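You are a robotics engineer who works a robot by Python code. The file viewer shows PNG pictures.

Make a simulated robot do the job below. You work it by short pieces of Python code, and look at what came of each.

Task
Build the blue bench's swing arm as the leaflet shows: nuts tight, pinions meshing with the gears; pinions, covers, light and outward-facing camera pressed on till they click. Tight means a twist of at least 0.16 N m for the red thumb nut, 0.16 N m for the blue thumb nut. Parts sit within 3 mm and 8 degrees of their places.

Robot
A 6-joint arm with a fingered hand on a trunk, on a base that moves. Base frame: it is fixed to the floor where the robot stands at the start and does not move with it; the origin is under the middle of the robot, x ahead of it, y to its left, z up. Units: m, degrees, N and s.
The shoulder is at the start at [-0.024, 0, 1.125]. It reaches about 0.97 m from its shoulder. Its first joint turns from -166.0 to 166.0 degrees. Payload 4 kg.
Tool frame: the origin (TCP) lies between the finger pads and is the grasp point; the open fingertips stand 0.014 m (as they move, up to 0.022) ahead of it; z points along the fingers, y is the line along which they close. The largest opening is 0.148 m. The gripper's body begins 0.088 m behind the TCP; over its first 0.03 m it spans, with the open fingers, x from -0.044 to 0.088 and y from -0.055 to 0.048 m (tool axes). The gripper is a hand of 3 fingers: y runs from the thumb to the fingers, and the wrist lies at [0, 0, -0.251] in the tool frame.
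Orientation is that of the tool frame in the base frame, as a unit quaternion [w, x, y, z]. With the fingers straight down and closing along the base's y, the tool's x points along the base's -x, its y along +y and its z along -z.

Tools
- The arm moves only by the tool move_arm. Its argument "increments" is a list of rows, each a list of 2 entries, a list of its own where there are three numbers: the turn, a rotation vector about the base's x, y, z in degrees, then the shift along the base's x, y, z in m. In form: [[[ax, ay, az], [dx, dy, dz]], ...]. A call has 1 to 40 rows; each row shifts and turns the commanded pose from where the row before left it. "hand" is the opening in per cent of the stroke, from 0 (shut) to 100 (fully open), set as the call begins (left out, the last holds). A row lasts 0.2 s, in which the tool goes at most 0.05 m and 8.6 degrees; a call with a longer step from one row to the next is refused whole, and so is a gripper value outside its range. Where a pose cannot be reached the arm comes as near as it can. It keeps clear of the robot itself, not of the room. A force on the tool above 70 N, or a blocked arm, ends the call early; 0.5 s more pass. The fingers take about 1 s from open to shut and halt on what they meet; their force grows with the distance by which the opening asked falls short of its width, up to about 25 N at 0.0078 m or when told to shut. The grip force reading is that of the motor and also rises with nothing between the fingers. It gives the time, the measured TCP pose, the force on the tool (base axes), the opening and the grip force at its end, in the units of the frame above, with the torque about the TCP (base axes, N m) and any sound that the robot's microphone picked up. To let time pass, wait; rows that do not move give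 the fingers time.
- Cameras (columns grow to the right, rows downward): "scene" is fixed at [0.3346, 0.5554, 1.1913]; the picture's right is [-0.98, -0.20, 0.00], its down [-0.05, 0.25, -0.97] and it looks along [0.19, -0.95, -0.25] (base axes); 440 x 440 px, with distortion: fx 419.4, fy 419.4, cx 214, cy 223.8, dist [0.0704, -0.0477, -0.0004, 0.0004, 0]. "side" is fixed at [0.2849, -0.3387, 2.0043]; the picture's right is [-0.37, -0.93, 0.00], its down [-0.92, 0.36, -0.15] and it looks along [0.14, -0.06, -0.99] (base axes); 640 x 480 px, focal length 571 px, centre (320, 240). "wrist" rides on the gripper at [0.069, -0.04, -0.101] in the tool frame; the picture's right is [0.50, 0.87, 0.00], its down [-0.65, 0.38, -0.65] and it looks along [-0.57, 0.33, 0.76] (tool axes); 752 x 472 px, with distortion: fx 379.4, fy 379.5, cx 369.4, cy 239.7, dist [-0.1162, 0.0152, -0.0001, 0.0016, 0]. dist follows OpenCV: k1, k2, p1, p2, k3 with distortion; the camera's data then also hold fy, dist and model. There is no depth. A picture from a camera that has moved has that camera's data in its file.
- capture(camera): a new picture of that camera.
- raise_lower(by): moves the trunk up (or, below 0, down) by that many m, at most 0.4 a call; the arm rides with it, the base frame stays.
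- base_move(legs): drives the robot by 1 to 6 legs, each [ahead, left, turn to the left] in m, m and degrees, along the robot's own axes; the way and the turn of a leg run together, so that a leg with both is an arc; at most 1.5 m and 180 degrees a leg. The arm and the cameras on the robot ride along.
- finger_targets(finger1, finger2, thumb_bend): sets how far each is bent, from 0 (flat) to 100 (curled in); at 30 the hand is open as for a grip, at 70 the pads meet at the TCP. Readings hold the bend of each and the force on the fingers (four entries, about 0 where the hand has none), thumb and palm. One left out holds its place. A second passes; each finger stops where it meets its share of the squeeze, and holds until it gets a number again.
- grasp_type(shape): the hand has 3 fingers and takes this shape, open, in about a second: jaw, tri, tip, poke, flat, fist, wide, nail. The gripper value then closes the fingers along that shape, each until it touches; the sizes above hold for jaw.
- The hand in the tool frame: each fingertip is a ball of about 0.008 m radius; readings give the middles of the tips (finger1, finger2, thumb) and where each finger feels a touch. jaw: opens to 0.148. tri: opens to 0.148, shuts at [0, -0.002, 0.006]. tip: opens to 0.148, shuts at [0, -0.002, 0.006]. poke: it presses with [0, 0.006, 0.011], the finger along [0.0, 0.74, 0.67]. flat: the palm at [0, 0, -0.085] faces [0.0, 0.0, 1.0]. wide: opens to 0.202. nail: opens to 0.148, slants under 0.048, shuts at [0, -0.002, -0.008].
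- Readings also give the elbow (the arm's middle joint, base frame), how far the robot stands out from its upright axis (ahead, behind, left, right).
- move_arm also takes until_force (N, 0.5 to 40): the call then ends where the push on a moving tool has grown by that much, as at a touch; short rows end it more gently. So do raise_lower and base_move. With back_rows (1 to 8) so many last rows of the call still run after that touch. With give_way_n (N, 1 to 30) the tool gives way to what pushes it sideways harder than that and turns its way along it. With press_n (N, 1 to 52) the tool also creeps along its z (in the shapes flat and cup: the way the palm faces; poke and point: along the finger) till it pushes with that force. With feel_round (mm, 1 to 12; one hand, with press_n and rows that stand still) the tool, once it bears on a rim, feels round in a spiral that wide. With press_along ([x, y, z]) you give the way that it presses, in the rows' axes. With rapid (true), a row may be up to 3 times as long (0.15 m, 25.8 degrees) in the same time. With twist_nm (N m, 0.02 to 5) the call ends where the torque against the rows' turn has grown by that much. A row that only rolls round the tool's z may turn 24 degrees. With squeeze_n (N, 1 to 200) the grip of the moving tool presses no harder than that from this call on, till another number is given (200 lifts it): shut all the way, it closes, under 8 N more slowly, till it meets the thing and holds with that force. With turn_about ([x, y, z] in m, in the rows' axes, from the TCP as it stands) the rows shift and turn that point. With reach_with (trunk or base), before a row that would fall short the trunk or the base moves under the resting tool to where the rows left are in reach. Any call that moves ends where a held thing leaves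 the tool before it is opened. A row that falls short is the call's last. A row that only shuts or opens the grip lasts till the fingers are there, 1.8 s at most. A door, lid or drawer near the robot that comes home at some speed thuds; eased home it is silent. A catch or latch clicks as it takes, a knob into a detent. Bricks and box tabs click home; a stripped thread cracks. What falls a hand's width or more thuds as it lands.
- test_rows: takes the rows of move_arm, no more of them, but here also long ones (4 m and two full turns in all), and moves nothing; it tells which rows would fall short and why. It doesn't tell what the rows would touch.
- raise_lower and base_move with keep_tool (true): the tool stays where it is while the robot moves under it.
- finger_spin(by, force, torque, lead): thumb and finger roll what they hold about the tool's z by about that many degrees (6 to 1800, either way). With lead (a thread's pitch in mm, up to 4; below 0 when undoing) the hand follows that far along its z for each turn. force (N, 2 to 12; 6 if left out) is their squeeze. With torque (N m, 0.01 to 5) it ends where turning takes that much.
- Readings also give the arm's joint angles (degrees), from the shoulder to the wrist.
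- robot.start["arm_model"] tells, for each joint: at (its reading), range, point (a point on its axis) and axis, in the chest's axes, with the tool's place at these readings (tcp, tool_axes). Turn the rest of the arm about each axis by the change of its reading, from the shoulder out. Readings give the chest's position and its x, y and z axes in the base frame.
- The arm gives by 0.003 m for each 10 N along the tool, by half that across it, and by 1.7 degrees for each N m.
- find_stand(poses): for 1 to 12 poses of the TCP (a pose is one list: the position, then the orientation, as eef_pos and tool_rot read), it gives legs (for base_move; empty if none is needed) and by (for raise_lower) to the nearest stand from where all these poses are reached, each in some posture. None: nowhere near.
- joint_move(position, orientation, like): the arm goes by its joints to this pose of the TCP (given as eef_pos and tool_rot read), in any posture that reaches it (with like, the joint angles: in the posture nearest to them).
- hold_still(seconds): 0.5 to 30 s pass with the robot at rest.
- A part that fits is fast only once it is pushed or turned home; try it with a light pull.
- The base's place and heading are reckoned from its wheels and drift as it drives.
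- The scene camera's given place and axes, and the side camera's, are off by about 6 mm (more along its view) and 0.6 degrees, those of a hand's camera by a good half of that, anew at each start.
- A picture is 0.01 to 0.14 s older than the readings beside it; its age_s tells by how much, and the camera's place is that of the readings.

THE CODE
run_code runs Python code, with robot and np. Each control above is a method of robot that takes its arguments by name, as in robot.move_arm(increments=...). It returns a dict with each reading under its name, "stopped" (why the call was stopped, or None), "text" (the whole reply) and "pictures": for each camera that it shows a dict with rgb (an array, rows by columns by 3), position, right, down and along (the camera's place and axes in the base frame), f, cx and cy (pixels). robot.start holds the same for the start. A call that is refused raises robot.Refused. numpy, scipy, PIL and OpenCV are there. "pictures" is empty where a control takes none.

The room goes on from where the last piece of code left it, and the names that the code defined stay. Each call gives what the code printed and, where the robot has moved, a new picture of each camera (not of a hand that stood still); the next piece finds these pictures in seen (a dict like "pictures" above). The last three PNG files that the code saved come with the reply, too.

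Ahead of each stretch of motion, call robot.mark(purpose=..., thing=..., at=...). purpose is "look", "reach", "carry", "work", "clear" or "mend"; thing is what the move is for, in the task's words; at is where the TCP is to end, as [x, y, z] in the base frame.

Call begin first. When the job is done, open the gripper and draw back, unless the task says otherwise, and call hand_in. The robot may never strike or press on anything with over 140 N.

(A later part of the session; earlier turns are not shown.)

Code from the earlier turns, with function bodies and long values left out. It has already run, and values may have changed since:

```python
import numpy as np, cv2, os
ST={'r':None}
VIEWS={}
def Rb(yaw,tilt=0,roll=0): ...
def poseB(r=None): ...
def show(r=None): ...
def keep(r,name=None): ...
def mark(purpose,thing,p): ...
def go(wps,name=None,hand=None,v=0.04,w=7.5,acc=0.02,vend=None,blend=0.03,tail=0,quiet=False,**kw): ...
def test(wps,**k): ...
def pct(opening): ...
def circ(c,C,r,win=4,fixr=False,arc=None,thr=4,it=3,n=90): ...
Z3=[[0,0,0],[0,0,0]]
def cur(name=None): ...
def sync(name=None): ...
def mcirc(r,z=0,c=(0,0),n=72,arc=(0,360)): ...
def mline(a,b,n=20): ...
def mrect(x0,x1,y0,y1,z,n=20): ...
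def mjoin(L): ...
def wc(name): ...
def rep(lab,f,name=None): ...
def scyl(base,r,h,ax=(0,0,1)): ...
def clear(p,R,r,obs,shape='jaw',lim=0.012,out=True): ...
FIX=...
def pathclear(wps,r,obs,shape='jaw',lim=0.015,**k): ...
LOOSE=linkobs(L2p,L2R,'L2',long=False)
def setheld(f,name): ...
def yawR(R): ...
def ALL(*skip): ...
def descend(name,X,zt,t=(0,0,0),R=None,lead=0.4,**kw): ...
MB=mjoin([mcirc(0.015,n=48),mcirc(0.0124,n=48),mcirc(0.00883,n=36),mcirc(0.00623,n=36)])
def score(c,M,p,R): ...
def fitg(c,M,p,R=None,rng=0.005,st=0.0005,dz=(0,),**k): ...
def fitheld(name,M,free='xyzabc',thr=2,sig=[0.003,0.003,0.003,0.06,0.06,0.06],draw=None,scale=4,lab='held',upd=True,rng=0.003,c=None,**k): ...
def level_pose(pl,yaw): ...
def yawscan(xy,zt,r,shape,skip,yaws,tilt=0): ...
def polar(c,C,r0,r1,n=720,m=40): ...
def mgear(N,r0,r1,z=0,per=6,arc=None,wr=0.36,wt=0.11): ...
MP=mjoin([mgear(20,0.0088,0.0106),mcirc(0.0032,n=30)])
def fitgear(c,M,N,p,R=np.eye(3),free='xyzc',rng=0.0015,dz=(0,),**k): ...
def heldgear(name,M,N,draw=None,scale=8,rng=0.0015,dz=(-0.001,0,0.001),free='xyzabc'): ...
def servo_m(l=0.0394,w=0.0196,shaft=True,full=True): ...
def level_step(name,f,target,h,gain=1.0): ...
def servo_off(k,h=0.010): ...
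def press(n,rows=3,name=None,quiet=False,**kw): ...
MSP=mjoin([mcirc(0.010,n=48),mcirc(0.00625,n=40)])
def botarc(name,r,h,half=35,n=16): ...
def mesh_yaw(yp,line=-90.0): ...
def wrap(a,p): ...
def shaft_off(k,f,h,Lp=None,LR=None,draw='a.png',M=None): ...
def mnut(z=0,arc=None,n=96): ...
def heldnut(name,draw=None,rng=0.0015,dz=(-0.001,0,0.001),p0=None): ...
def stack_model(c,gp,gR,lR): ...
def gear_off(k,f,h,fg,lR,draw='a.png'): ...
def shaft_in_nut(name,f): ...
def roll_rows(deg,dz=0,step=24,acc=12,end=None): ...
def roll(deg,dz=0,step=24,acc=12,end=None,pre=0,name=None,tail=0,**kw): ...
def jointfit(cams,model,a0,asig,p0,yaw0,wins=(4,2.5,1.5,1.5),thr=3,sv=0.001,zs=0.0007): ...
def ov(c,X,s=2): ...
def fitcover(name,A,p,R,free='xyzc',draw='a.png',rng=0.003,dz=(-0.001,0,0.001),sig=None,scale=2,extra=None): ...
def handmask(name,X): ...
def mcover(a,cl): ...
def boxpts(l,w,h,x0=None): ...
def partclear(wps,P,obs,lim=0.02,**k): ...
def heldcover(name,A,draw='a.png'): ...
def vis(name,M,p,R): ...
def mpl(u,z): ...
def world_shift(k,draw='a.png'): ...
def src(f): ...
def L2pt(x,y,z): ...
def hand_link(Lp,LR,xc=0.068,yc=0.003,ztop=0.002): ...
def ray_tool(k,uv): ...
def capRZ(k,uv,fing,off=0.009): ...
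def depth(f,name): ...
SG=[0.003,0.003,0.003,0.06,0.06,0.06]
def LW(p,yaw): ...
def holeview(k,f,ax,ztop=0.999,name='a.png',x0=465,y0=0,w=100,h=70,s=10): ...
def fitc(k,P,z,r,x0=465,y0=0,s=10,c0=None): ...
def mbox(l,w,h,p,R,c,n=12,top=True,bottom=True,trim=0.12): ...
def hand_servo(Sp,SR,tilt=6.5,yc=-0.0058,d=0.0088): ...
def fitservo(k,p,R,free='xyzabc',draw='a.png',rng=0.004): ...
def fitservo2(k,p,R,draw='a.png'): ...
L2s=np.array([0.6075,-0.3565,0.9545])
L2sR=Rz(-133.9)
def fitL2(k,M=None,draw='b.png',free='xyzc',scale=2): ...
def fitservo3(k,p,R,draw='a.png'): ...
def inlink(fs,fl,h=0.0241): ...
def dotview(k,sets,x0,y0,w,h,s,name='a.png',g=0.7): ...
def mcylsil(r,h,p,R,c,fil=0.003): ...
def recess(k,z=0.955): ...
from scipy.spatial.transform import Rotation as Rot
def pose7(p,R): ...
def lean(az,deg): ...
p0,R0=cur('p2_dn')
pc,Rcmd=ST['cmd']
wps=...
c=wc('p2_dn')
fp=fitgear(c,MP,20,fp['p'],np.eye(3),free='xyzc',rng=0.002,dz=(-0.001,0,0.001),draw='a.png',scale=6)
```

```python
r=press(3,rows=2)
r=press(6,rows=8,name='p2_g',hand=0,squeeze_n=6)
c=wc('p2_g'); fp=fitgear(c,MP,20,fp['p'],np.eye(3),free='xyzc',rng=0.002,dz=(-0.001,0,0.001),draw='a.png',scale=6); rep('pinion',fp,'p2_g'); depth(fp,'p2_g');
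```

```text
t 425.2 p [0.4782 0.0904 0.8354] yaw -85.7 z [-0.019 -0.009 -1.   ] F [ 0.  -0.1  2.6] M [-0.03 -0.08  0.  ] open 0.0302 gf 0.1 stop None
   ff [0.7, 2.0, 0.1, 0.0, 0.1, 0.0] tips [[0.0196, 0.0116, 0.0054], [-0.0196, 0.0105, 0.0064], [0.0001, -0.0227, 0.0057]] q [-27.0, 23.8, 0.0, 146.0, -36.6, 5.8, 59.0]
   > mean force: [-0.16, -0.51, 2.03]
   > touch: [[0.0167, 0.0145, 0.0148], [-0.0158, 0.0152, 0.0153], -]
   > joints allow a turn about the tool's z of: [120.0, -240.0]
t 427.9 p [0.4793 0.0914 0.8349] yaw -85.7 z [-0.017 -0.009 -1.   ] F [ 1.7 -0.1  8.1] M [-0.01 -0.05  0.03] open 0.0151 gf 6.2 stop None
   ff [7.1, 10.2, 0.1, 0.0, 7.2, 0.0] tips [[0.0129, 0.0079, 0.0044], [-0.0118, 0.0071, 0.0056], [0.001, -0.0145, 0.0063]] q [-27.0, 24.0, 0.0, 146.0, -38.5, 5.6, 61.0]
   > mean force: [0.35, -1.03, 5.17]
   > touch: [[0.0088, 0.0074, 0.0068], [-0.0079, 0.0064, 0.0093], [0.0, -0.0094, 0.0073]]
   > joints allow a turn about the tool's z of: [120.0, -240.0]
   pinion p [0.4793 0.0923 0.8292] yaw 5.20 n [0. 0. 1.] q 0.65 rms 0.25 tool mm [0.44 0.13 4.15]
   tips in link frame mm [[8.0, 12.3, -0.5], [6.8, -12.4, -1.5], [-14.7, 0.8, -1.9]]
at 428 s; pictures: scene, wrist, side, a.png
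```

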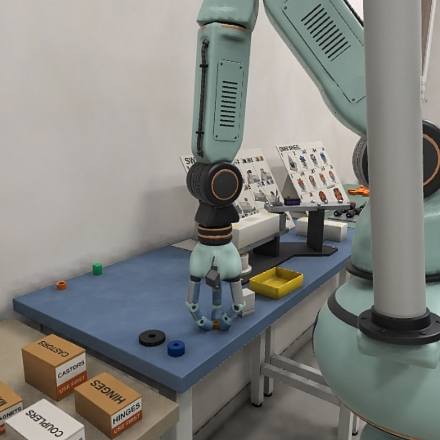

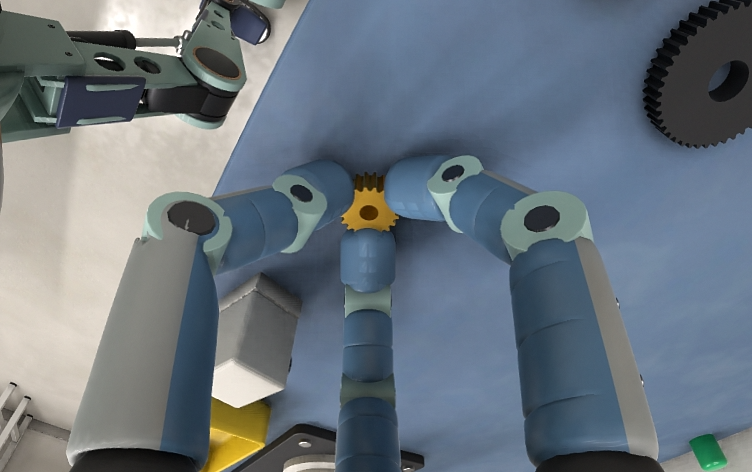

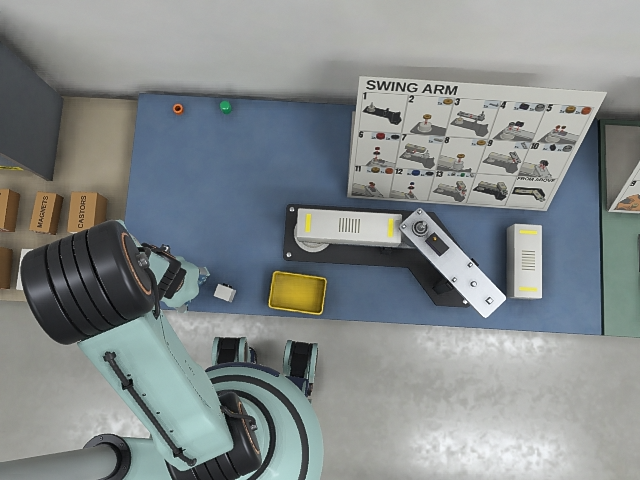

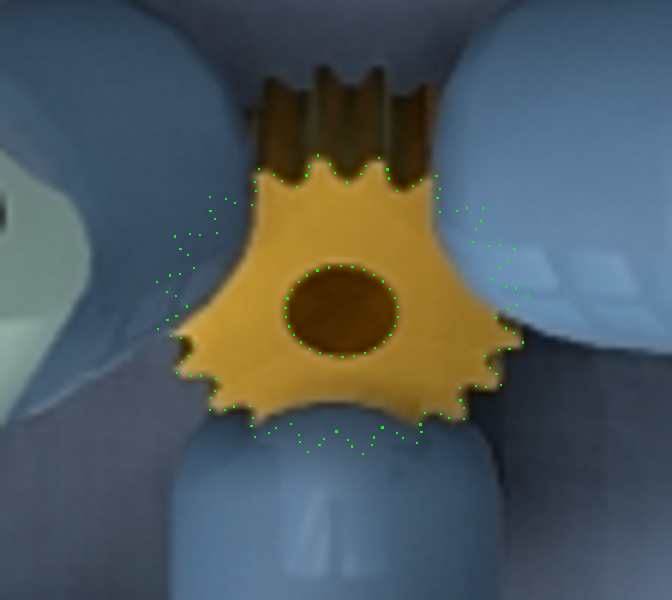

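```python
setheld(fp,'p2_g'); LOOSE.pop('pin2',None)
pc,Rcmd=ST['cmd']
SS2=L2s+L2sR@np.array([0.0317,0,0.020])
mark('carry','pinion',SS2+[0,0,0.014])
wps=[(pc+[0.0005,0.0003,0.008],Rcmd),(pc+[0.006,0.003,0.028],Rcmd)]
test(wps,v=0.008,acc=0.008)
r=go(wps,name='p2_l',v=0.008,acc=0.008)
fp=heldgear('p2_l',MP,20,draw='a.png',scale=6); depth(fp,'p2_l');
```

```text
5 every row is in reach
fingertips at the last pose, as now bent (base frame): [[0.491, -0.109, 0.856], [0.481, -0.132, 0.856], [0.466, -0.114, 0.855]]
t 429.2 p [0.4836 0.0959 0.8617] yaw -85.5 z [-0.019 -0.009 -1.   ] F [ 0.4 -0.1  1. ] M [ 0.   -0.01  0.02] open 0.0146 gf 6.3 stop None
   ff [4.8, 6.1, 0.1, 0.0, 5.5, 0.0] tips [[0.0129, 0.0079, 0.0044], [-0.0124, 0.0065, 0.0056], [0.001, -0.0145, 0.0063]] q [-27.3, 18.8, 0.0, 145.2, -18.3, 11.0, 40.9]
   > touch: [[0.0078, 0.0062, 0.0051], [-0.0073, 0.003, 0.0065], [-0.0007, -0.0083, 0.005]]
   > joints allow a turn about the tool's z of: [130.0, -210.0]
   read-cmd mm [-1.6  1.3  2. ]
   held p [0.4862 0.0943 0.8554] yaw 2.10 n [-0.001  0.015  1.   ] q 0.75 rms 0.27 tool mm [-0.48  0.49  5.1 ]
   tips in link frame mm [[6.9, 13.7, 0.7], [6.5, -11.7, -0.7], [-15.1, 0.9, -0.9]]
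at 429 s; pictures: scene, wrist, side, a.png
```

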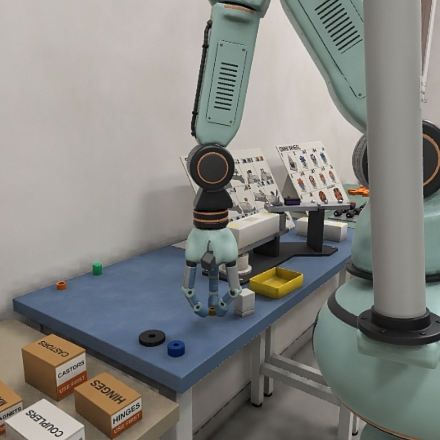

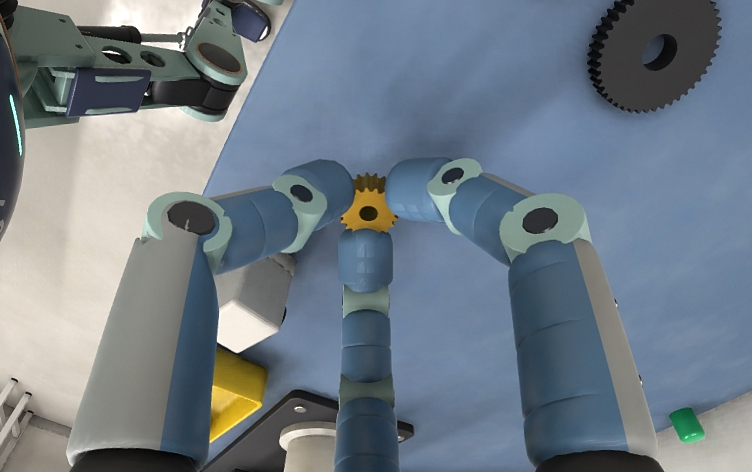

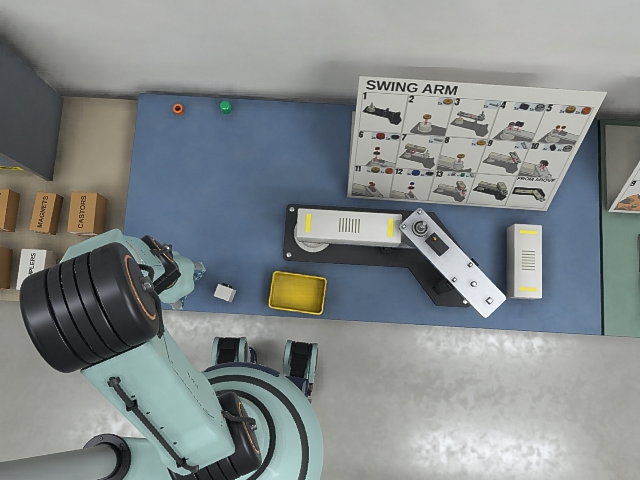

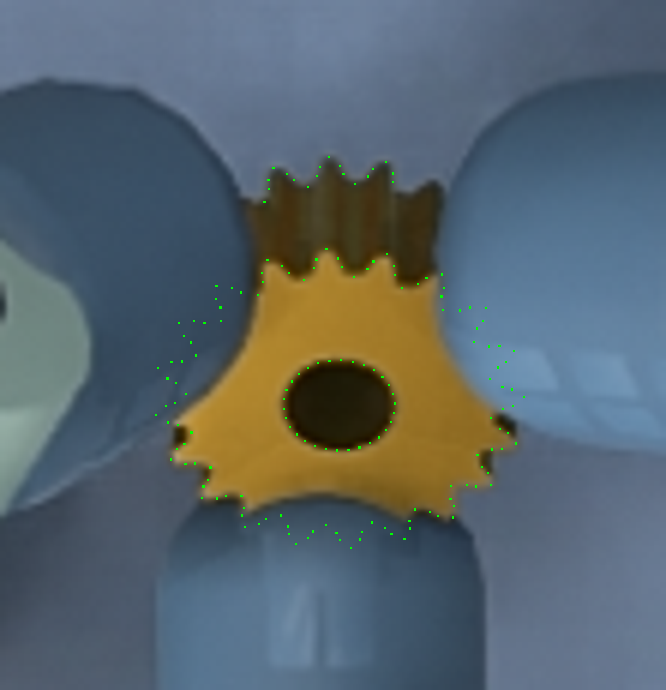

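```python
pc,Rcmd=ST['cmd']
ph,Rh=level_pose(SS2+[0,0,0.0084+0.010+0.006],-164)
wps=[(pc+[0.03,-0.005,0.07],Rb(-92)),(np.array([0.565,-0.15,1.03]),Rb(-130)),(ph+[-0.003,0.015,0.04],Rb(-161)),(ph+[0,0,0.02],Rh),(ph,Rh)]
pathclear(wps,0.0145,ALL(),shape='tip',lim=0.02); test(wps,v=0.035,acc=0.012)
r=go(wps,name='p2_h',v=0.035,acc=0.012)
fp=heldgear('p2_h',MP,20,draw='a.png',scale=6); depth(fp,'p2_h')
fl=fitL2('p2_h'); C=recess('p2_h')
```

```text
path sshaft2 f2tip 10.6 [ 0.586 -0.379  1.004]
   path L1thr thtip 13.6 [ 0.586 -0.379  1.004]
   path servo2 f2tip 15.1 [ 0.586 -0.379  1.004]
   path L1sh thtip 19.1 [ 0.586 -0.379  1.004]
21 every row is in reach
fingertips at the last pose, as now bent (base frame): [[0.382, -0.6, 1.0], [0.357, -0.596, 0.999], [0.373, -0.577, 1.0]]
t 433.9 p [ 0.5847 -0.3799  1.0049] yaw -163.5 z [ 0.003  0.02  -1.   ] F [ 0.1 -0.5  0. ] M [-0.01 -0.03 -0.01] open 0.0147 gf 5.7 stop None
   ff [3.9, 5.4, 0.0, 0.0, 4.9, 0.1] tips [[0.0129, 0.0079, 0.0044], [-0.0124, 0.0065, 0.0056], [0.0001, -0.0143, 0.0052]] q [46.6, 21.4, 0.0, 102.2, 8.1, 52.1, 22.3]
   > touch: [[0.0082, 0.0068, 0.0046], [-0.0079, 0.0038, 0.0057], [-0.0014, -0.0074, 0.0059]]
   > joints allow a turn about the tool's z of: [150.0, -190.0]
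   read-cmd mm [-1.2 -1.1  0.9]
   held p [ 0.586  -0.3807  0.999 ] yaw -74.27 n [-0.002 -0.017  1.   ] q 0.73 rms 0.32 tool mm [-0.01  0.75  5.13]
   tips in link frame mm [[7.0, 13.0, 0.7], [5.9, -12.3, -0.5], [-15.1, -0.1, -0.0]]
   link2 p [ 0.6082 -0.3568  0.9558] yaw -133.92 n [0. 0. 1.] q 0.86 rms 0.27
   recess [ 0.608  -0.3569  0.955 ] r 15.45 q 0.57 rms 0.29
at 434 s; pictures: scene, wrist, side, a.png, b.png
```

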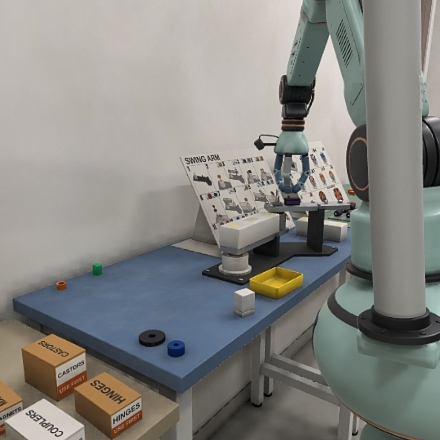

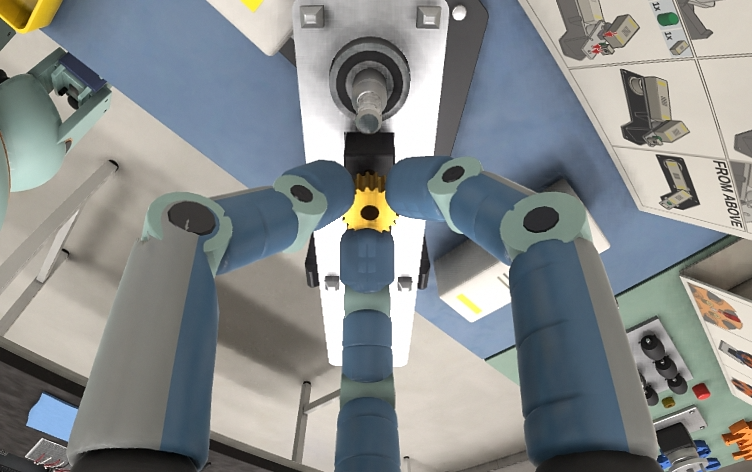

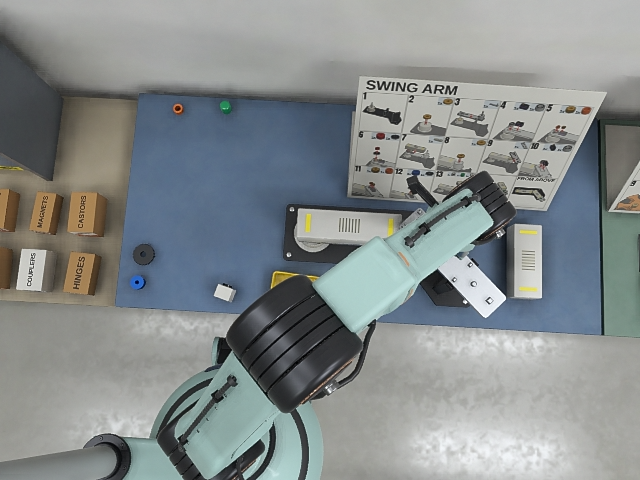

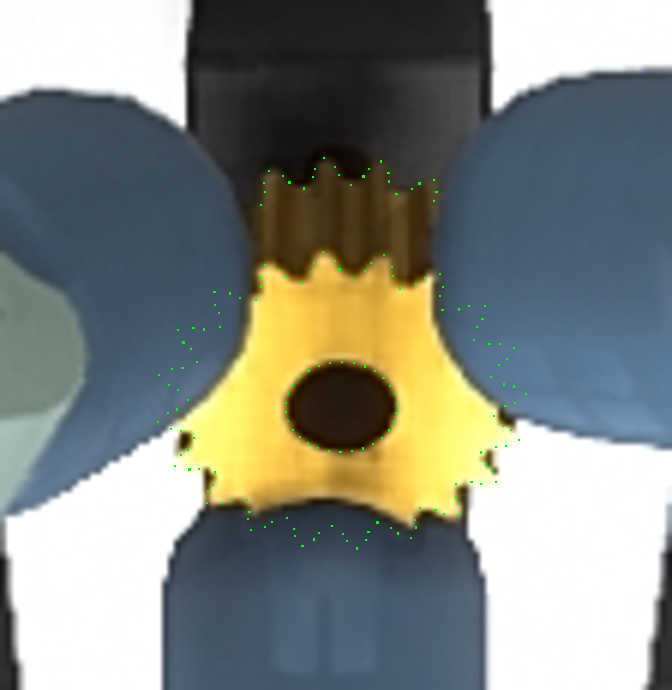

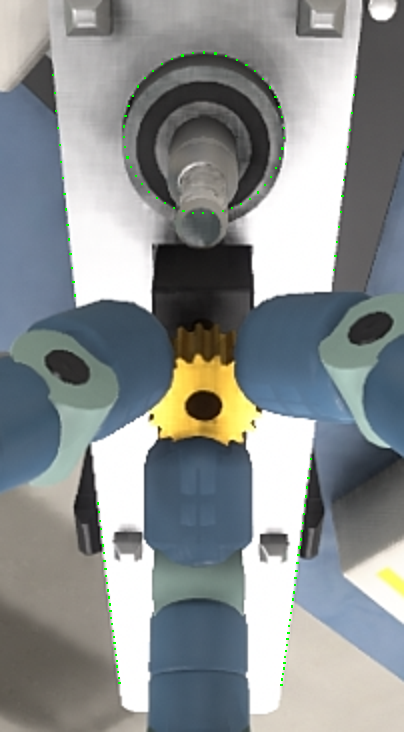

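```python
def L2fit(k,z=0.955,M=None):
    M=vis(k,M or ML2Q,L2s,L2sR); return fitg(wc(k),M,np.array([L2s[0],L2s[1],z]),L2sR,rng=0.003,free='xyc',thr=3)
ML2Q=mjoin([mline((-0.02,0.028,0),(0.19,0.028,0),60),mline((-0.02,-0.028,0),(0.19,-0.028,0),60),mline((0.2,-0.02,0),(0.2,0.02,0),14),mcirc(0.01575,n=48),mline((-0.03,-0.02,0),(-0.03,0.02,0),14)])
MStop=mjoin([mrect(-0.0197,0.0197,-0.0098,0.0098,0,n=14),mcirc(0.0021,z=0.0084,c=(-0.0107,0),n=16)])
for k in ['s2_up','b2_s','b2_r']:
    fl_=L2fit(k); p_=fl_['p']+fl_['R']@np.array([0.0424,0,0.0197])
    f_=fitg(wc(k),vis(k,MStop,p_,fl_['R']),p_,fl_['R'],rng=0.002,free='xyc',thr=2); rep(k,fl_); rep('  servo',f_); print('     shaft in link',fl_['R'].T@(f_['p']+f_['R']@np.array([-0.0107,0,0])-fl_['p'])*1000)
    o=circ(wc(k),fl_['p']+fl_['R']@np.array([0.0317,0,0.0281]),0.0021,win=2); print('     tip circle',fl_['R'].T@(o['C']-fl_['p'])*1000,round(o['r']*1000,2),o['q'])
k='p2_h'; fl=L2fit(k); rep(k,fl)
Mn=mjoin([mline((-0.0197,-0.008,0),(-0.0197,0.008,0),14),mline((-0.019,0.0098,0),(-0.012,0.0098,0),8),mline((-0.019,-0.0098,0),(-0.012,-0.0098,0),8),mline((-0.0197,0.0098,-0.002),(-0.0197,0.0098,-0.015),8),mline((-0.0197,-0.0098,-0.002),(-0.0197,-0.0098,-0.015),8)])
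p_=fl['p']+fl['R']@np.array([0.0424,0,0.0197]); f_=fitg(wc(k),Mn,p_,fl['R'],rng=0.0015,free='xy',thr=1.5,draw='a.png',scale=8); rep('  servo',f_)
sh=f_['p']+f_['R']@np.array([-0.0107,0,0]); print('     shaft in link',fl['R'].T@(sh-fl['p'])*1000)
print('pinion bottom in link',fl['R'].T@(fp['p']-0.010*fp['R'][:,2]-fl['p'])*1000, fl['R'].T@fp['R'][:,2])
```

```text
s2_up p [ 0.608  -0.3576  0.955 ] yaw -133.84 n [0. 0. 1.] q 0.85 rms 0.25
     servo p [ 0.5787 -0.3877  0.9747] yaw -133.82 n [0. 0. 1.] q 0.71 rms 0.28
     shaft in link [31.2956 -0.2814 19.7   ]
     tip circle [31.9972 -0.1517 28.1   ] 1.66 0.8222222222222222
   b2_s p [ 0.6083 -0.3554  0.955 ] yaw -133.97 n [0. 0. 1.] q 0.80 rms 0.27
     servo p [ 0.5779 -0.3855  0.9747] yaw -133.84 n [0. 0. 1.] q 0.65 rms 0.19
     shaft in link [32.0511 -1.0618 19.7   ]
     tip circle [32.1235  0.0159 28.1   ] 2.59 0.45555555555555555
   b2_r p [ 0.6083 -0.3554  0.955 ] yaw -133.98 n [0. 0. 1.] q 0.70 rms 0.27
     servo p [ 0.5781 -0.3856  0.9747] yaw -134.61 n [0. 0. 1.] q 0.63 rms 0.41
     shaft in link [32.0532 -0.6793 19.7   ]
     tip circle [31.6583 -0.9596 28.1   ] 1.74 0.7444444444444445
   p2_h p [ 0.6062 -0.3588  0.955 ] yaw -133.84 n [0. 0. 1.] q 0.85 rms 0.31
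     servo p [ 0.5786 -0.3878  0.9747] yaw -133.84 n [0. 0. 1.] q 0.70 rms 0.26
     shaft in link [29.3981  0.2188 19.7   ]
pinion bottom in link [29.6941  0.5265 33.9876] [0.0137 0.0098 0.9999]
at 434 s; pictures: a.png
```

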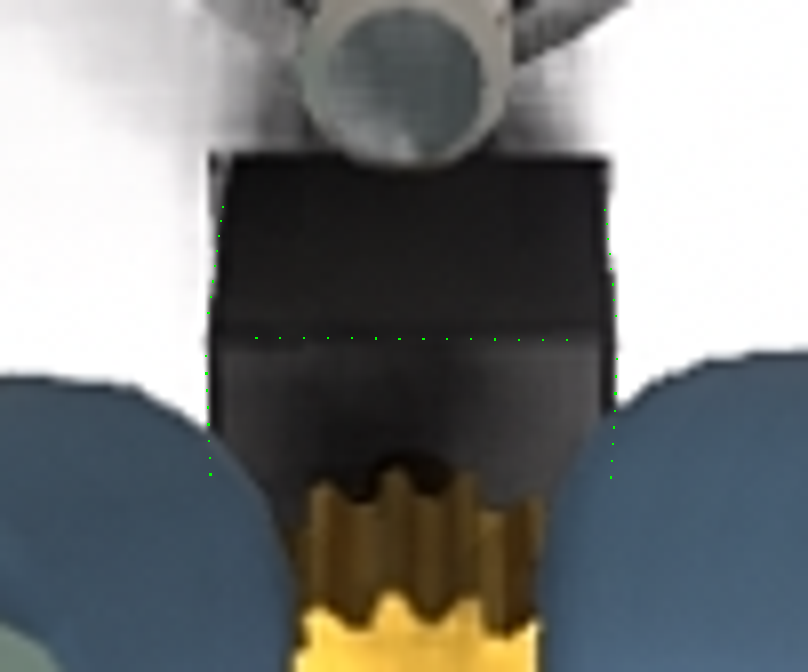

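```python
exl=L2sR[:,0]; eyl=L2sR[:,1]
def pin_off(k,fp,draw=None):
    fb_=fitg(wc(k),MB,np.array([0.6078,-0.3565,0.9625]),np.eye(3),rng=0.003,dz=(-0.001,0,0.001),free='xyz',thr=3); rep('   bearing',fb_)
    bot=fp['p']-0.010*fp['R'][:,2]
    for z in (fb_['p'][2]+0.012,0.9747):
        p_=np.array([0,0,z])+(fb_['p']+exl*0.0424)*[1,1,0]; f_=fitg(wc(k),Mn,p_,L2sR,rng=0.002,free='xy',thr=1.5,draw=draw,scale=8); sh=f_['p']-0.0107*exl
        print('   z',round(z,4),'shaft from bearing',np.round([(sh-fb_['p'])@exl*1e3,(sh-fb_['p'])@eyl*1e3],2),'pinion foot from shaft',np.round([(bot-sh)@exl*1e3,(bot-sh)@eyl*1e3,(bot[2]-z)*1e3],2),'q',round(f_['q'],2))
    print('   pinion foot from bearing',np.round([(bot-fb_['p'])@exl*1e3,(bot-fb_['p'])@eyl*1e3],2)); return sh,fb_
sh,fb_=pin_off('p2_h',fp)
```

```text
bearing p [ 0.6078 -0.3571  0.9627] yaw 0.00 n [0. 0. 1.] q 0.79 rms 0.19
   z 0.9747 shaft from bearing [29.5   0.23] pinion foot from shaft [ 2.54  0.31 14.31] q 0.63
   z 0.9747 shaft from bearing [29.49  0.23] pinion foot from shaft [ 2.55  0.31 14.29] q 0.63
   pinion foot from bearing [32.04  0.54]
at 434 s; pictures: none, as the robot has not moved
```

```python
tg=fp['p']-0.010*fp['R'][:,2]-0.0003*exl-0.0003*eyl+[0,0,-0.003]
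p1,R1=level_step('p2_h',fp,tg,0.010,gain=0.5)
r=go([(p1,R1),(p1+[0,0,-0.012],R1)],name='p2_i',until_force=2.5,v=0.0025,acc=0.0025,blend=0.001)
fp=heldgear('p2_i',MP,20,draw='a.png',scale=6); depth(fp,'p2_i')
fb_=fitg(wc('p2_i'),MB,np.array([0.6078,-0.3565,0.9625]),np.eye(3),rng=0.003,dz=(-0.001,0,0.001),free='xyz',thr=3); rep('   bearing',fb_)
bot=fp['p']-0.010*fp['R'][:,2]; print(np.round([(bot-fb_['p'])@exl*1e3,(bot-fb_['p'])@eyl*1e3,(bot-fb_['p'])[2]*1e3-12],2))
```

```text
t 435.7 p [ 0.5844 -0.3798  0.9897] yaw -163.6 z [ 0.002  0.007 -1.   ] F [-0.6 -0.2  1.5] M [ 0.02 -0.    0.02] open 0.0147 gf 6.5 stop None
   ff [4.0, 5.6, 0.0, 0.0, 5.0, 0.0] tips [[0.0129, 0.0079, 0.0044], [-0.0133, 0.0071, 0.005], [0.0001, -0.0143, 0.0052]] q [46.1, 22.2, 0.0, 103.5, 7.7, 49.4, 22.8]
   > touch: [[0.0077, 0.0066, 0.0056], [-0.0084, 0.0038, 0.0066], [-0.0009, -0.0077, 0.0044]]
   > joints allow a turn about the tool's z of: [150.0, -190.0]
   read-cmd mm [-1.4 -1.5  0.7]
   held p [ 0.5869 -0.3795  0.9851] yaw -74.37 n [0.002 0.002 1.   ] q 0.74 rms 0.30 tool mm [0.19 0.68 4.42]
   tips in link frame mm [[7.0, 12.8, 0.0], [6.6, -13.4, -0.7], [-15.0, -0.3, -0.7]]
      bearing p [ 0.6088 -0.3565  0.962 ] yaw 0.00 n [0. 0. 1.] q 0.81 rms 0.21
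[31.77  0.2   1.08]
at 436 s; pictures: scene, wrist, side, a.png
```

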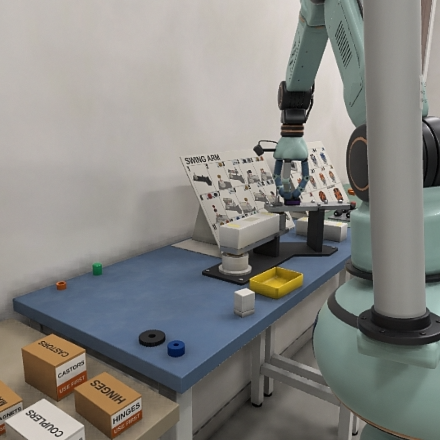

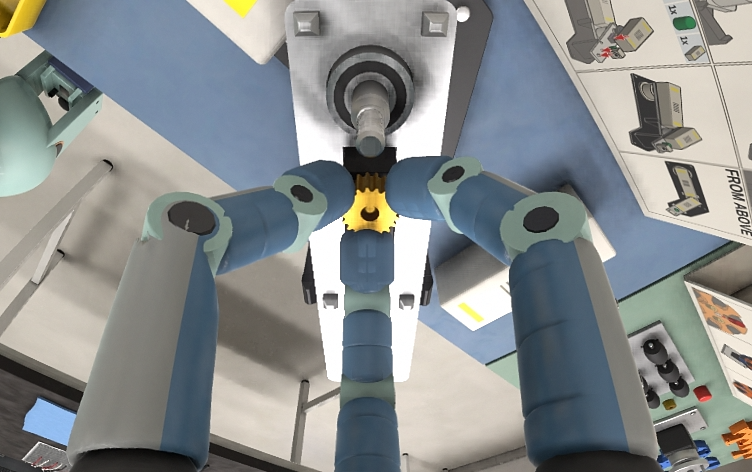

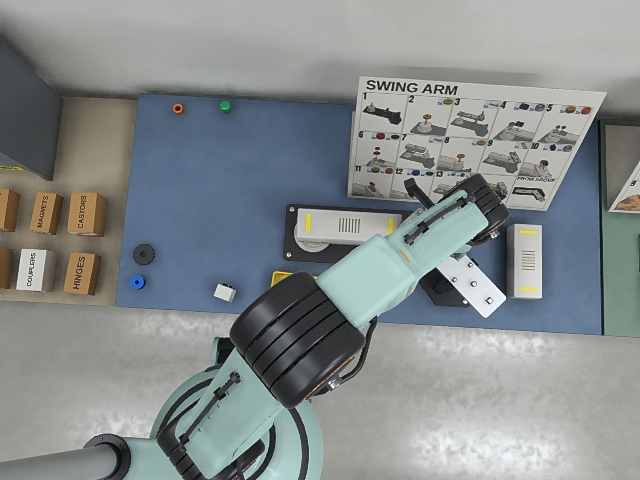

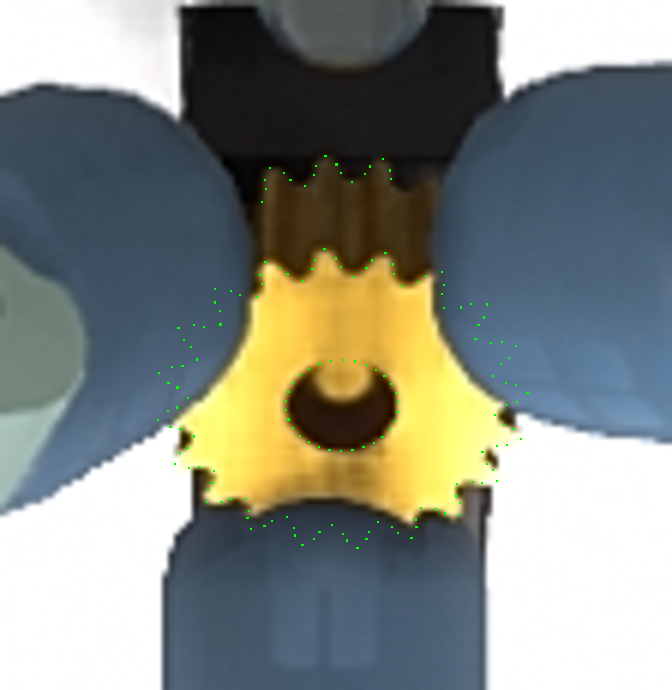

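```python
mark('work','pinion',ST['cmd'][0]-[0,0,0.002])
r=robot.move_arm(increments=[Z3,Z3],hand=0,squeeze_n=14); keep(r); show(r)
r=press(12,rows=5,name='p2_s'); print([l for l in r['text'].split('\n') if 'sound' in l.lower() or 'snap' in l or 'click' in l])
fp=heldgear('p2_s',MP,20,draw='a.png',scale=6,rng=0.003,dz=(-0.003,-0.002,-0.001,0)); depth(fp,'p2_s')
fb_=fitg(wc('p2_s'),MB,np.array([0.6078,-0.3565,0.9625]),np.eye(3),rng=0.003,dz=(-0.001,0,0.001),free='xyz',thr=3); rep('   bearing',fb_)
bot=fp['p']-0.010*fp['R'][:,2]; print(np.round([(bot-fb_['p'])@exl*1e3,(bot-fb_['p'])@eyl*1e3,(bot-fb_['p'])[2]*1e3-12],2))
```

```text
t 436.3 p [ 0.5846 -0.3797  0.9895] yaw -163.6 z [ 0.002  0.007 -1.   ] F [1.3 0.1 0.8] M [ 0.    0.02 -0.01] open 0.0142 gf 13.9 stop None
   ff [10.9, 13.2, 0.0, 0.1, 11.6, 0.0] tips [[0.0118, 0.0059, 0.0053], [-0.0133, 0.0071, 0.005], [0.0001, -0.0128, 0.0052]] q [46.1, 22.2, 0.0, 103.5, 7.7, 49.4, 22.8]
   > mean force: [0.13, -0.09, 1.5]
   > touch: [[0.0074, 0.006, 0.0054], [-0.0089, 0.0036, 0.0053], [-0.0013, -0.008, 0.0046]]
   > joints allow a turn about the tool's z of: [150.0, -190.0]
t 437.5 p [ 0.5858 -0.3793  0.9884] yaw -163.7 z [ 0.003  0.003 -1.   ] F [ 0.4  0.4 11.5] M [-0.07  0.03 -0.02] open 0.0147 gf 13.9 stop None
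   ff [15.5, 20.4, 0.0, 0.0, 13.9, 0.0] tips [[0.0118, 0.0059, 0.0053], [-0.0133, 0.0071, 0.005], [0.0001, -0.0128, 0.0052]] q [46.0, 22.4, 0.0, 103.6, 7.5, 48.9, 23.0]
   > mean force: [0.53, 0.06, 9.02]
   > touch: [[0.0073, 0.0059, 0.0071], [-0.0089, 0.0055, 0.0075], [-0.0011, -0.0075, 0.005]]
   > joints allow a turn about the tool's z of: [150.0, -190.0]
   > heard: snap
['heard: snap']
   held p [ 0.5851 -0.3796  0.9854] yaw -76.67 n [0.004 0.003 1.   ] q 0.70 rms 0.31 tool mm [0.05 0.48 3.4 ]
   tips in link frame mm [[4.8, 12.0, -1.8], [7.3, -13.0, -1.7], [-13.3, -0.7, -1.8]]
      bearing p [ 0.6069 -0.3567  0.9629] yaw 0.00 n [0. 0. 1.] q 0.80 rms 0.19
[31.64  0.2   0.45]
at 438 s; pictures: scene, wrist, side, a.png
```

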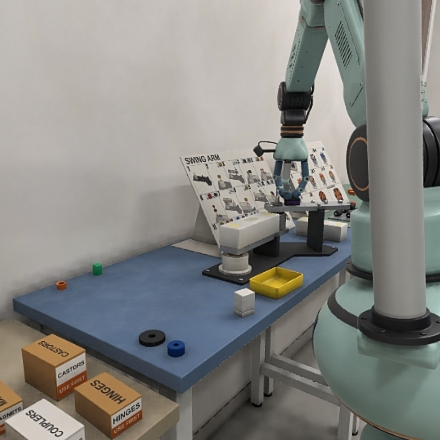

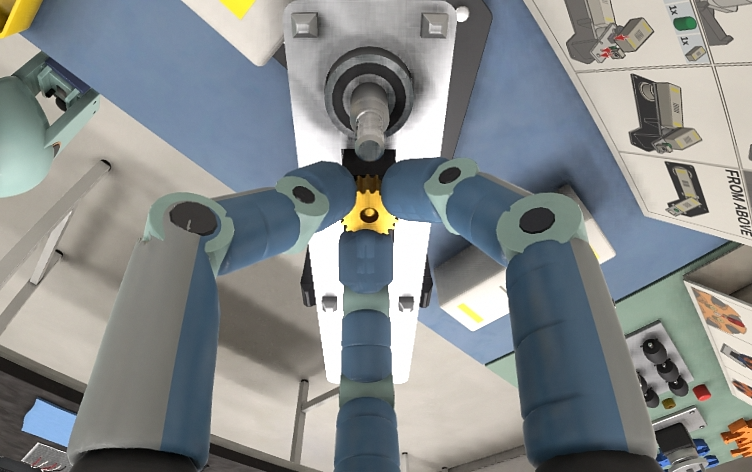

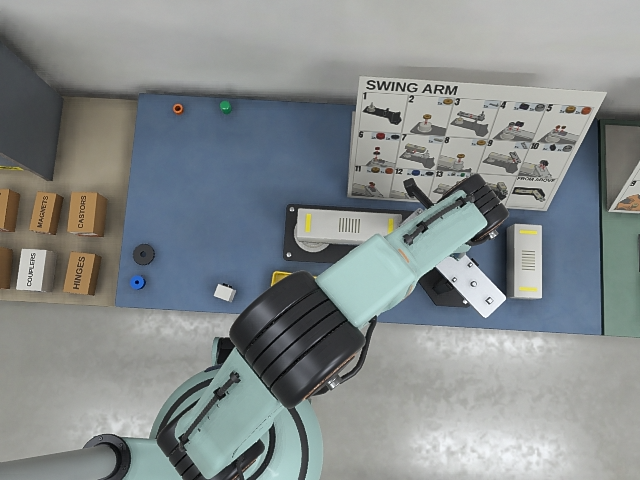

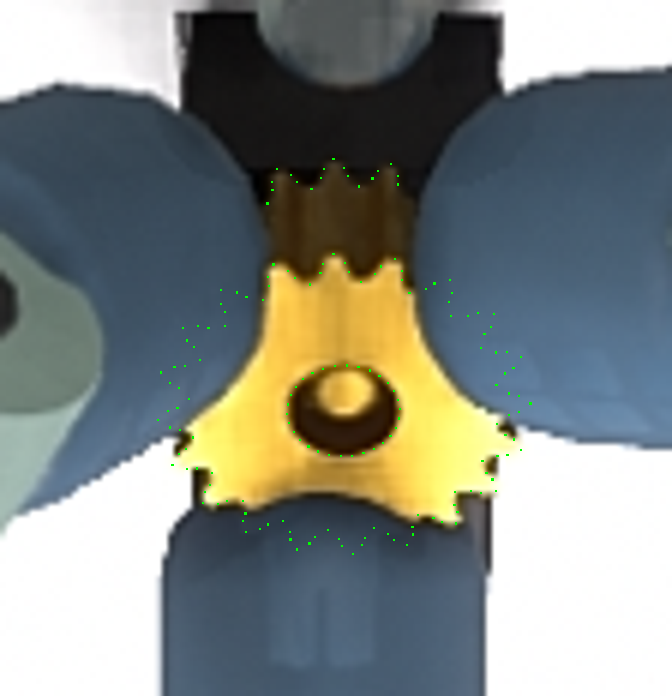

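```python
pc,Rcmd=ST['cmd']; print(pc)
FIX['pin2']=scyl(SS2,0.0106,0.010)
mark('clear','pinion',pc+[0,0,0.045])
r=go([(pc+[0,0,0.003],Rcmd)],v=0.003,acc=0.003)
pc,Rcmd=ST['cmd']
r=robot.move_arm(increments=[Z3,[[0,0,0],[0,0,0.001]]],hand=pct(0.029)); keep(r); show(r); ST['cmd']=(pc+[0,0,0.001],Rcmd)
r=go([(pc+[0,0,0.042],Rcmd)],name='p2_up',v=0.02,acc=0.008)
c=wc('p2_up'); fq=fitgear(c,MP,20,SS2+[0,0,0.010],np.eye(3),free='xyzc',rng=0.002,dz=(-0.001,0,0.001),draw='a.png',scale=6); rep('pinion',fq)
fb_=fitg(c,MB,np.array([0.6078,-0.3565,0.9625]),np.eye(3),rng=0.003,dz=(-0.001,0,0.001),free='xyz',thr=3); rep('   bearing',fb_); print((fq['p']-fb_['p'])@L2sR*1000)
```

```text
[ 0.5854 -0.3792  0.9851]
t 438.2 p [ 0.5859 -0.3791  0.9886] yaw -163.7 z [ 0.002  0.005 -1.   ] F [-0.2 -0.1  6.8] M [-0.07  0.03 -0.01] open 0.0152 gf 14.0 stop None
   ff [13.2, 18.6, 0.1, 0.0, 12.9, 0.0] tips [[0.0118, 0.0059, 0.0053], [-0.0133, 0.0071, 0.005], [0.0001, -0.0128, 0.0052]] q [46.0, 22.3, 0.0, 103.6, 7.6, 49.1, 23.0]
   > touch: [[0.0086, 0.0052, 0.0057], [-0.0093, 0.0053, 0.007], [-0.0007, -0.0079, 0.0048]]
   > joints allow a turn about the tool's z of: [150.0, -190.0]
   read-cmd mm [0.5 0.  0.5]
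t 440.1 p [ 0.5853 -0.3781  0.9909] yaw -163.6 z [-0.     0.006 -1.   ] F [0.4 0.1 2.7] M [-0.06  0.04  0.01] open 0.0296 gf 0.0 stop None
   ff [0.0, 3.1, 0.1, 0.1, 0.0, 0.0] tips [[0.0183, 0.0103, 0.0059], [-0.0212, 0.0122, 0.0063], [-0.0002, -0.0237, 0.0058]] q [46.0, 22.3, 0.0, 103.5, 7.6, 49.3, 23.0]
   > touch: [-, [-0.0198, 0.0117, 0.0147], -]
   > joints allow a turn about the tool's z of: [150.0, -190.0]
t 441.5 p [ 0.5841 -0.3785  1.0288] yaw -163.6 z [-0.     0.006 -1.   ] F [-0.4 -0.3 -0.8] M [-0.02 -0.01 -0.02] open 0.028 gf 0.1 stop None
   ff [0.0, 0.0, 0.1, 0.0, 0.0, 0.1] tips [[0.0183, 0.0103, 0.0059], [-0.0205, 0.0127, 0.0052], [-0.0002, -0.0237, 0.0058]] q [46.5, 19.0, 0.0, 101.2, 7.1, 54.9, 23.3]
   > joints allow a turn about the tool's z of: [150.0, -190.0]
   read-cmd mm [-1.2  0.7 -1.3]
   pinion p [ 0.586  -0.3782  0.987 ] yaw -4.68 n [0. 0. 1.] q 0.95 rms 0.22
      bearing p [ 0.6076 -0.3556  0.9633] yaw 0.00 n [0. 0. 1.] q 0.80 rms 0.21
[31.3034  0.0756 23.6778]
at 441 s; pictures: scene, wrist, side, a.png
```

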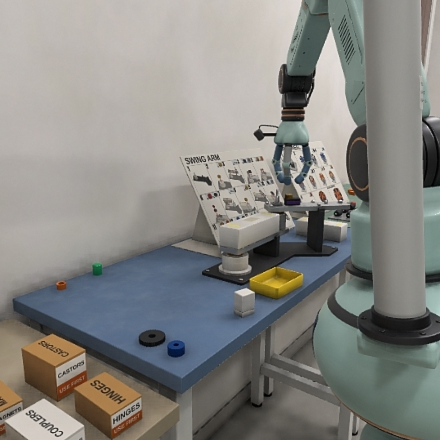

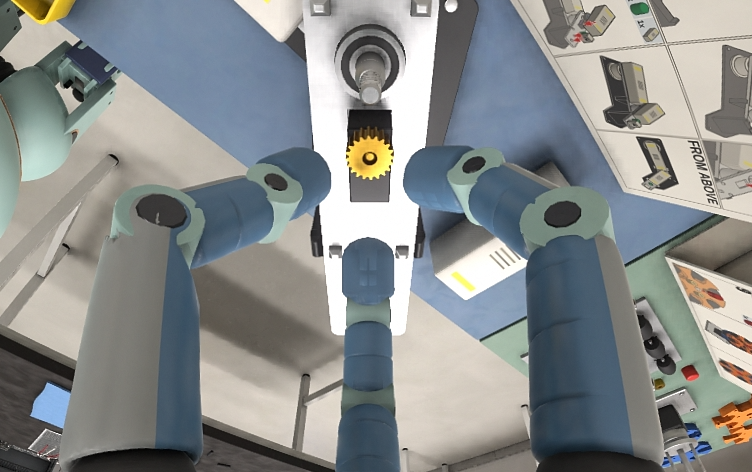

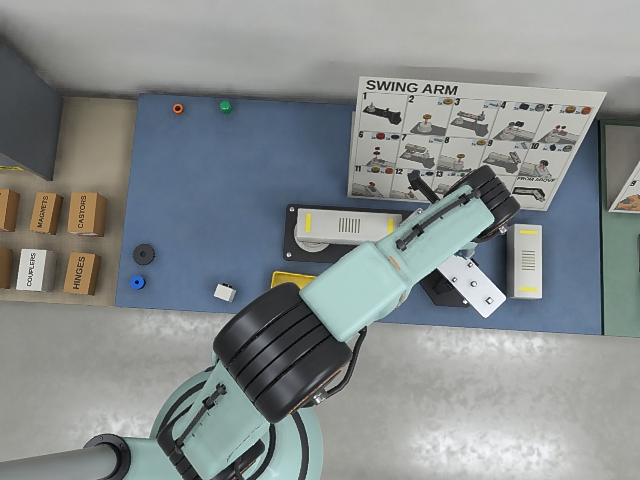

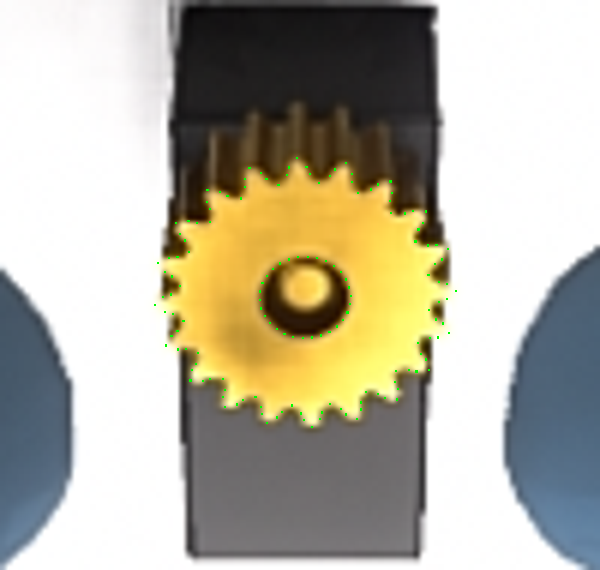

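```python
PIN2yaw=fq['R']; pin2yaw=yawR(fq['R'])
SP1=np.array([0.8590,0.154,0.8317]); Rg=Rb(-90,3.6)
hov=np.array([SP1[0]-0.003,SP1[1],0.866])
wps=[(np.array([0.60,-0.34,1.04]),Rb(-158)),(np.array([0.66,-0.19,1.035]),Rb(-134,2)),(np.array([0.795,0.10,0.97]),Rb(-97,3.6)),(hov+[-0.004,0,0.035],Rg),(hov,Rg)]
pathclear(wps,0.022,ALL(),shape='tip',lim=0.02); clear(np.array([SP1[0],SP1[1],0.835]),Rg,0.022,ALL('sp1','bench'),shape='tip',lim=0.02)
mark('reach','spacer',[SP1[0],SP1[1],0.835])
r=go(wps,name='o2_hov',hand=pct(0.027))
c=wc('o2_hov'); fo=fitg(c,MSP,SP1,np.eye(3),rng=0.004,dz=(-0.001,0,0.001),free='xyz',thr=3,draw='a.png',scale=4); rep('spacer',fo,'o2_hov')
```

```text
path wall wrist 8.8 [0.856 0.154 0.866]
   clr wall:wrist 5.8
t 445.6 p [0.8551 0.1555 0.8641] yaw -89.6 z [ 0.064 -0.003 -0.998] F [0.7 0.3 0.2] M [ 0.    0.02 -0.02] open 0.0256 gf 0.0 stop None
   ff [0.1, 0.0, 0.1, 0.0, 0.0, 0.0] tips [[0.018, 0.0112, 0.0059], [-0.0187, 0.0116, 0.0067], [0.0001, -0.022, 0.0058]] q [-17.5, 50.5, 0.0, 69.3, -4.7, 49.4, 20.1]
   > joints allow a turn about the tool's z of: [150.0, -190.0]
   read-cmd mm [-0.9  1.5 -1.9]
   spacer p [0.8595 0.1541 0.8314] yaw 0.00 n [0. 0. 1.] q 1.00 rms 0.14 tool mm [-1.04  1.22 32.67]
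at 446 s; pictures: scene, wrist, side, a.png
```

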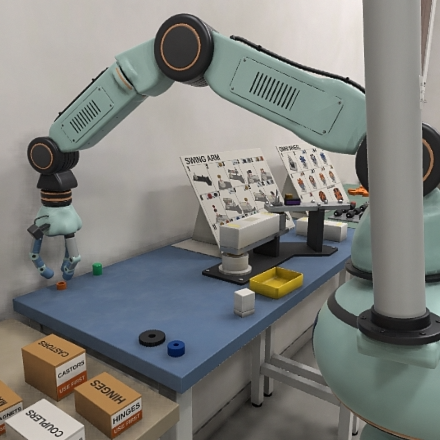

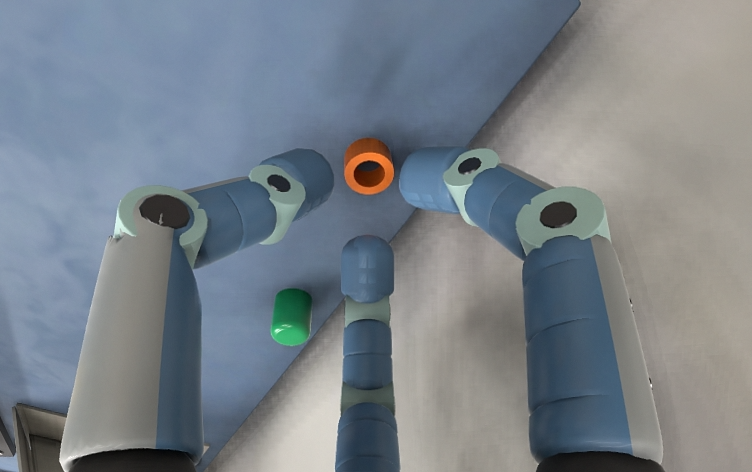

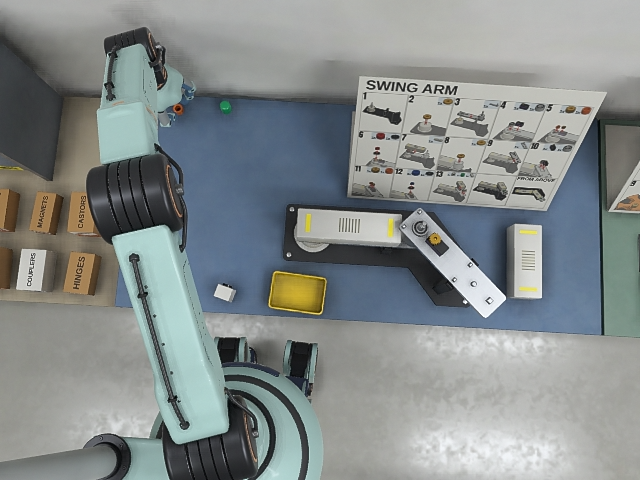

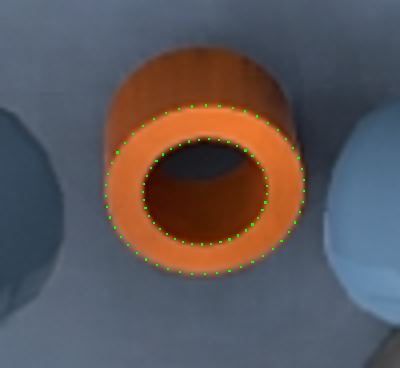

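```python
wps=descend('o2_hov',fo['p'],0.8305,t=(0,-0.0003,0.006))
r=go(wps,name='o2_dn',until_force=2.5,v=0.01,acc=0.01)
c=wc('o2_dn'); fo=fitg(c,MSP,fo['p'],np.eye(3),rng=0.003,dz=(-0.001,0,0.001),free='xyz',thr=3); rep('spacer',fo,'o2_dn'); X=depth(fo,'o2_dn')
p,R=cur('o2_dn'); off=R.T@(fo['p']-p)
if np.hypot(*off[:2])<0.002 and r['stopped']:
    r=press(5,rows=3)
    r=press(5,rows=7,name='o2_g',hand=0,squeeze_n=7)
    c=wc('o2_g'); fo=fitg(c,MSP,fo['p'],np.eye(3),rng=0.003,dz=(-0.001,0,0.001),free='xyzab',sig=SG[:5],thr=3,draw='a.png',scale=4); rep('spacer',fo,'o2_g'); depth(fo,'o2_g')
```

```text
t 447.6 p [0.8588 0.1528 0.837 ] yaw -89.7 z [ 0.065 -0.001 -0.998] F [ 0.3 -0.1  0.8] M [0.02 0.02 0.01] open 0.0256 gf 0.1 stop stopped in row 5: the force on the tool changed by as much as was asked; the commanded pose now lies on the row's line, as far along as the tool got
   ff [0.1, 0.0, 0.0, 0.0, 1.0, 0.1] tips [[0.018, 0.0112, 0.0059], [-0.0187, 0.0116, 0.0067], [-0.0004, -0.021, 0.0056]] q [-17.2, 53.7, 0.0, 68.0, -4.7, 47.7, 19.9]
   > touch: [-, -, [0.0014, -0.0223, 0.015]]
   > joints allow a turn about the tool's z of: [150.0, -190.0]
   > stopped in row 5: the force on the tool changed by as much as was asked; the commanded pose now lies on the row's line, as far along as the tool got
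   read-cmd mm [0. 0. 0.]
   spacer p [0.8587 0.1538 0.8315] yaw 0.00 n [0. 0. 1.] q 1.00 rms 0.15 tool mm [ 0.13 -0.45  4.74]
   tips in link frame mm [[11.6, 17.9, -0.4], [12.2, -18.8, -1.1], [-20.4, -0.6, -2.2]]
t 448.4 p [0.8594 0.1529 0.8367] yaw -89.7 z [ 0.065 -0.001 -0.998] F [-1.2  0.4  3.3] M [-0.01  0.11  0.05] open 0.0261 gf 0.1 stop None
   ff [0.0, 0.0, 0.1, 0.0, 4.2, 0.0] tips [[0.018, 0.0112, 0.0059], [-0.0187, 0.0116, 0.0067], [-0.0004, -0.021, 0.0056]] q [-17.2, 53.9, 0.0, 67.6, -4.6, 47.9, 19.8]
   > mean force: [-1.0, 0.37, 2.94]
   > touch: [-, -, [0.0013, -0.0231, 0.0149]]
   > joints allow a turn about the tool's z of: [150.0, -190.0]
t 450.7 p [0.8597 0.1533 0.8356] yaw -89.7 z [ 0.065 -0.001 -0.998] F [-2.8 -0.5  6.3] M [ 0.02  0.12 -0.01] open 0.0173 gf 6.8 stop None
   ff [6.0, 5.9, 0.1, 0.0, 13.5, 0.0] tips [[0.0125, 0.007, 0.0045], [-0.0127, 0.0069, 0.004], [0.0005, -0.0166, 0.0056]] q [-17.1, 54.1, 0.0, 67.3, -4.6, 47.9, 19.7]
   > mean force: [-0.96, 0.44, 4.22]
   > touch: [[0.0101, 0.0032, 0.0048], [-0.0093, 0.0025, 0.0053], [0.0, -0.014, 0.0104]]
   > joints allow a turn about the tool's z of: [150.0, -190.0]
   spacer p [0.8587 0.153  0.8329] yaw 0.00 n [-0.039  0.001  0.999] q 0.80 rms 0.19 tool mm [-0.56 -1.48  3.2 ]
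   tips in link frame mm [[8.5, 13.1, -1.1], [8.4, -12.1, -0.6], [-15.1, 1.0, -2.8]]
at 451 s; pictures: scene, wrist, side, a.png
```

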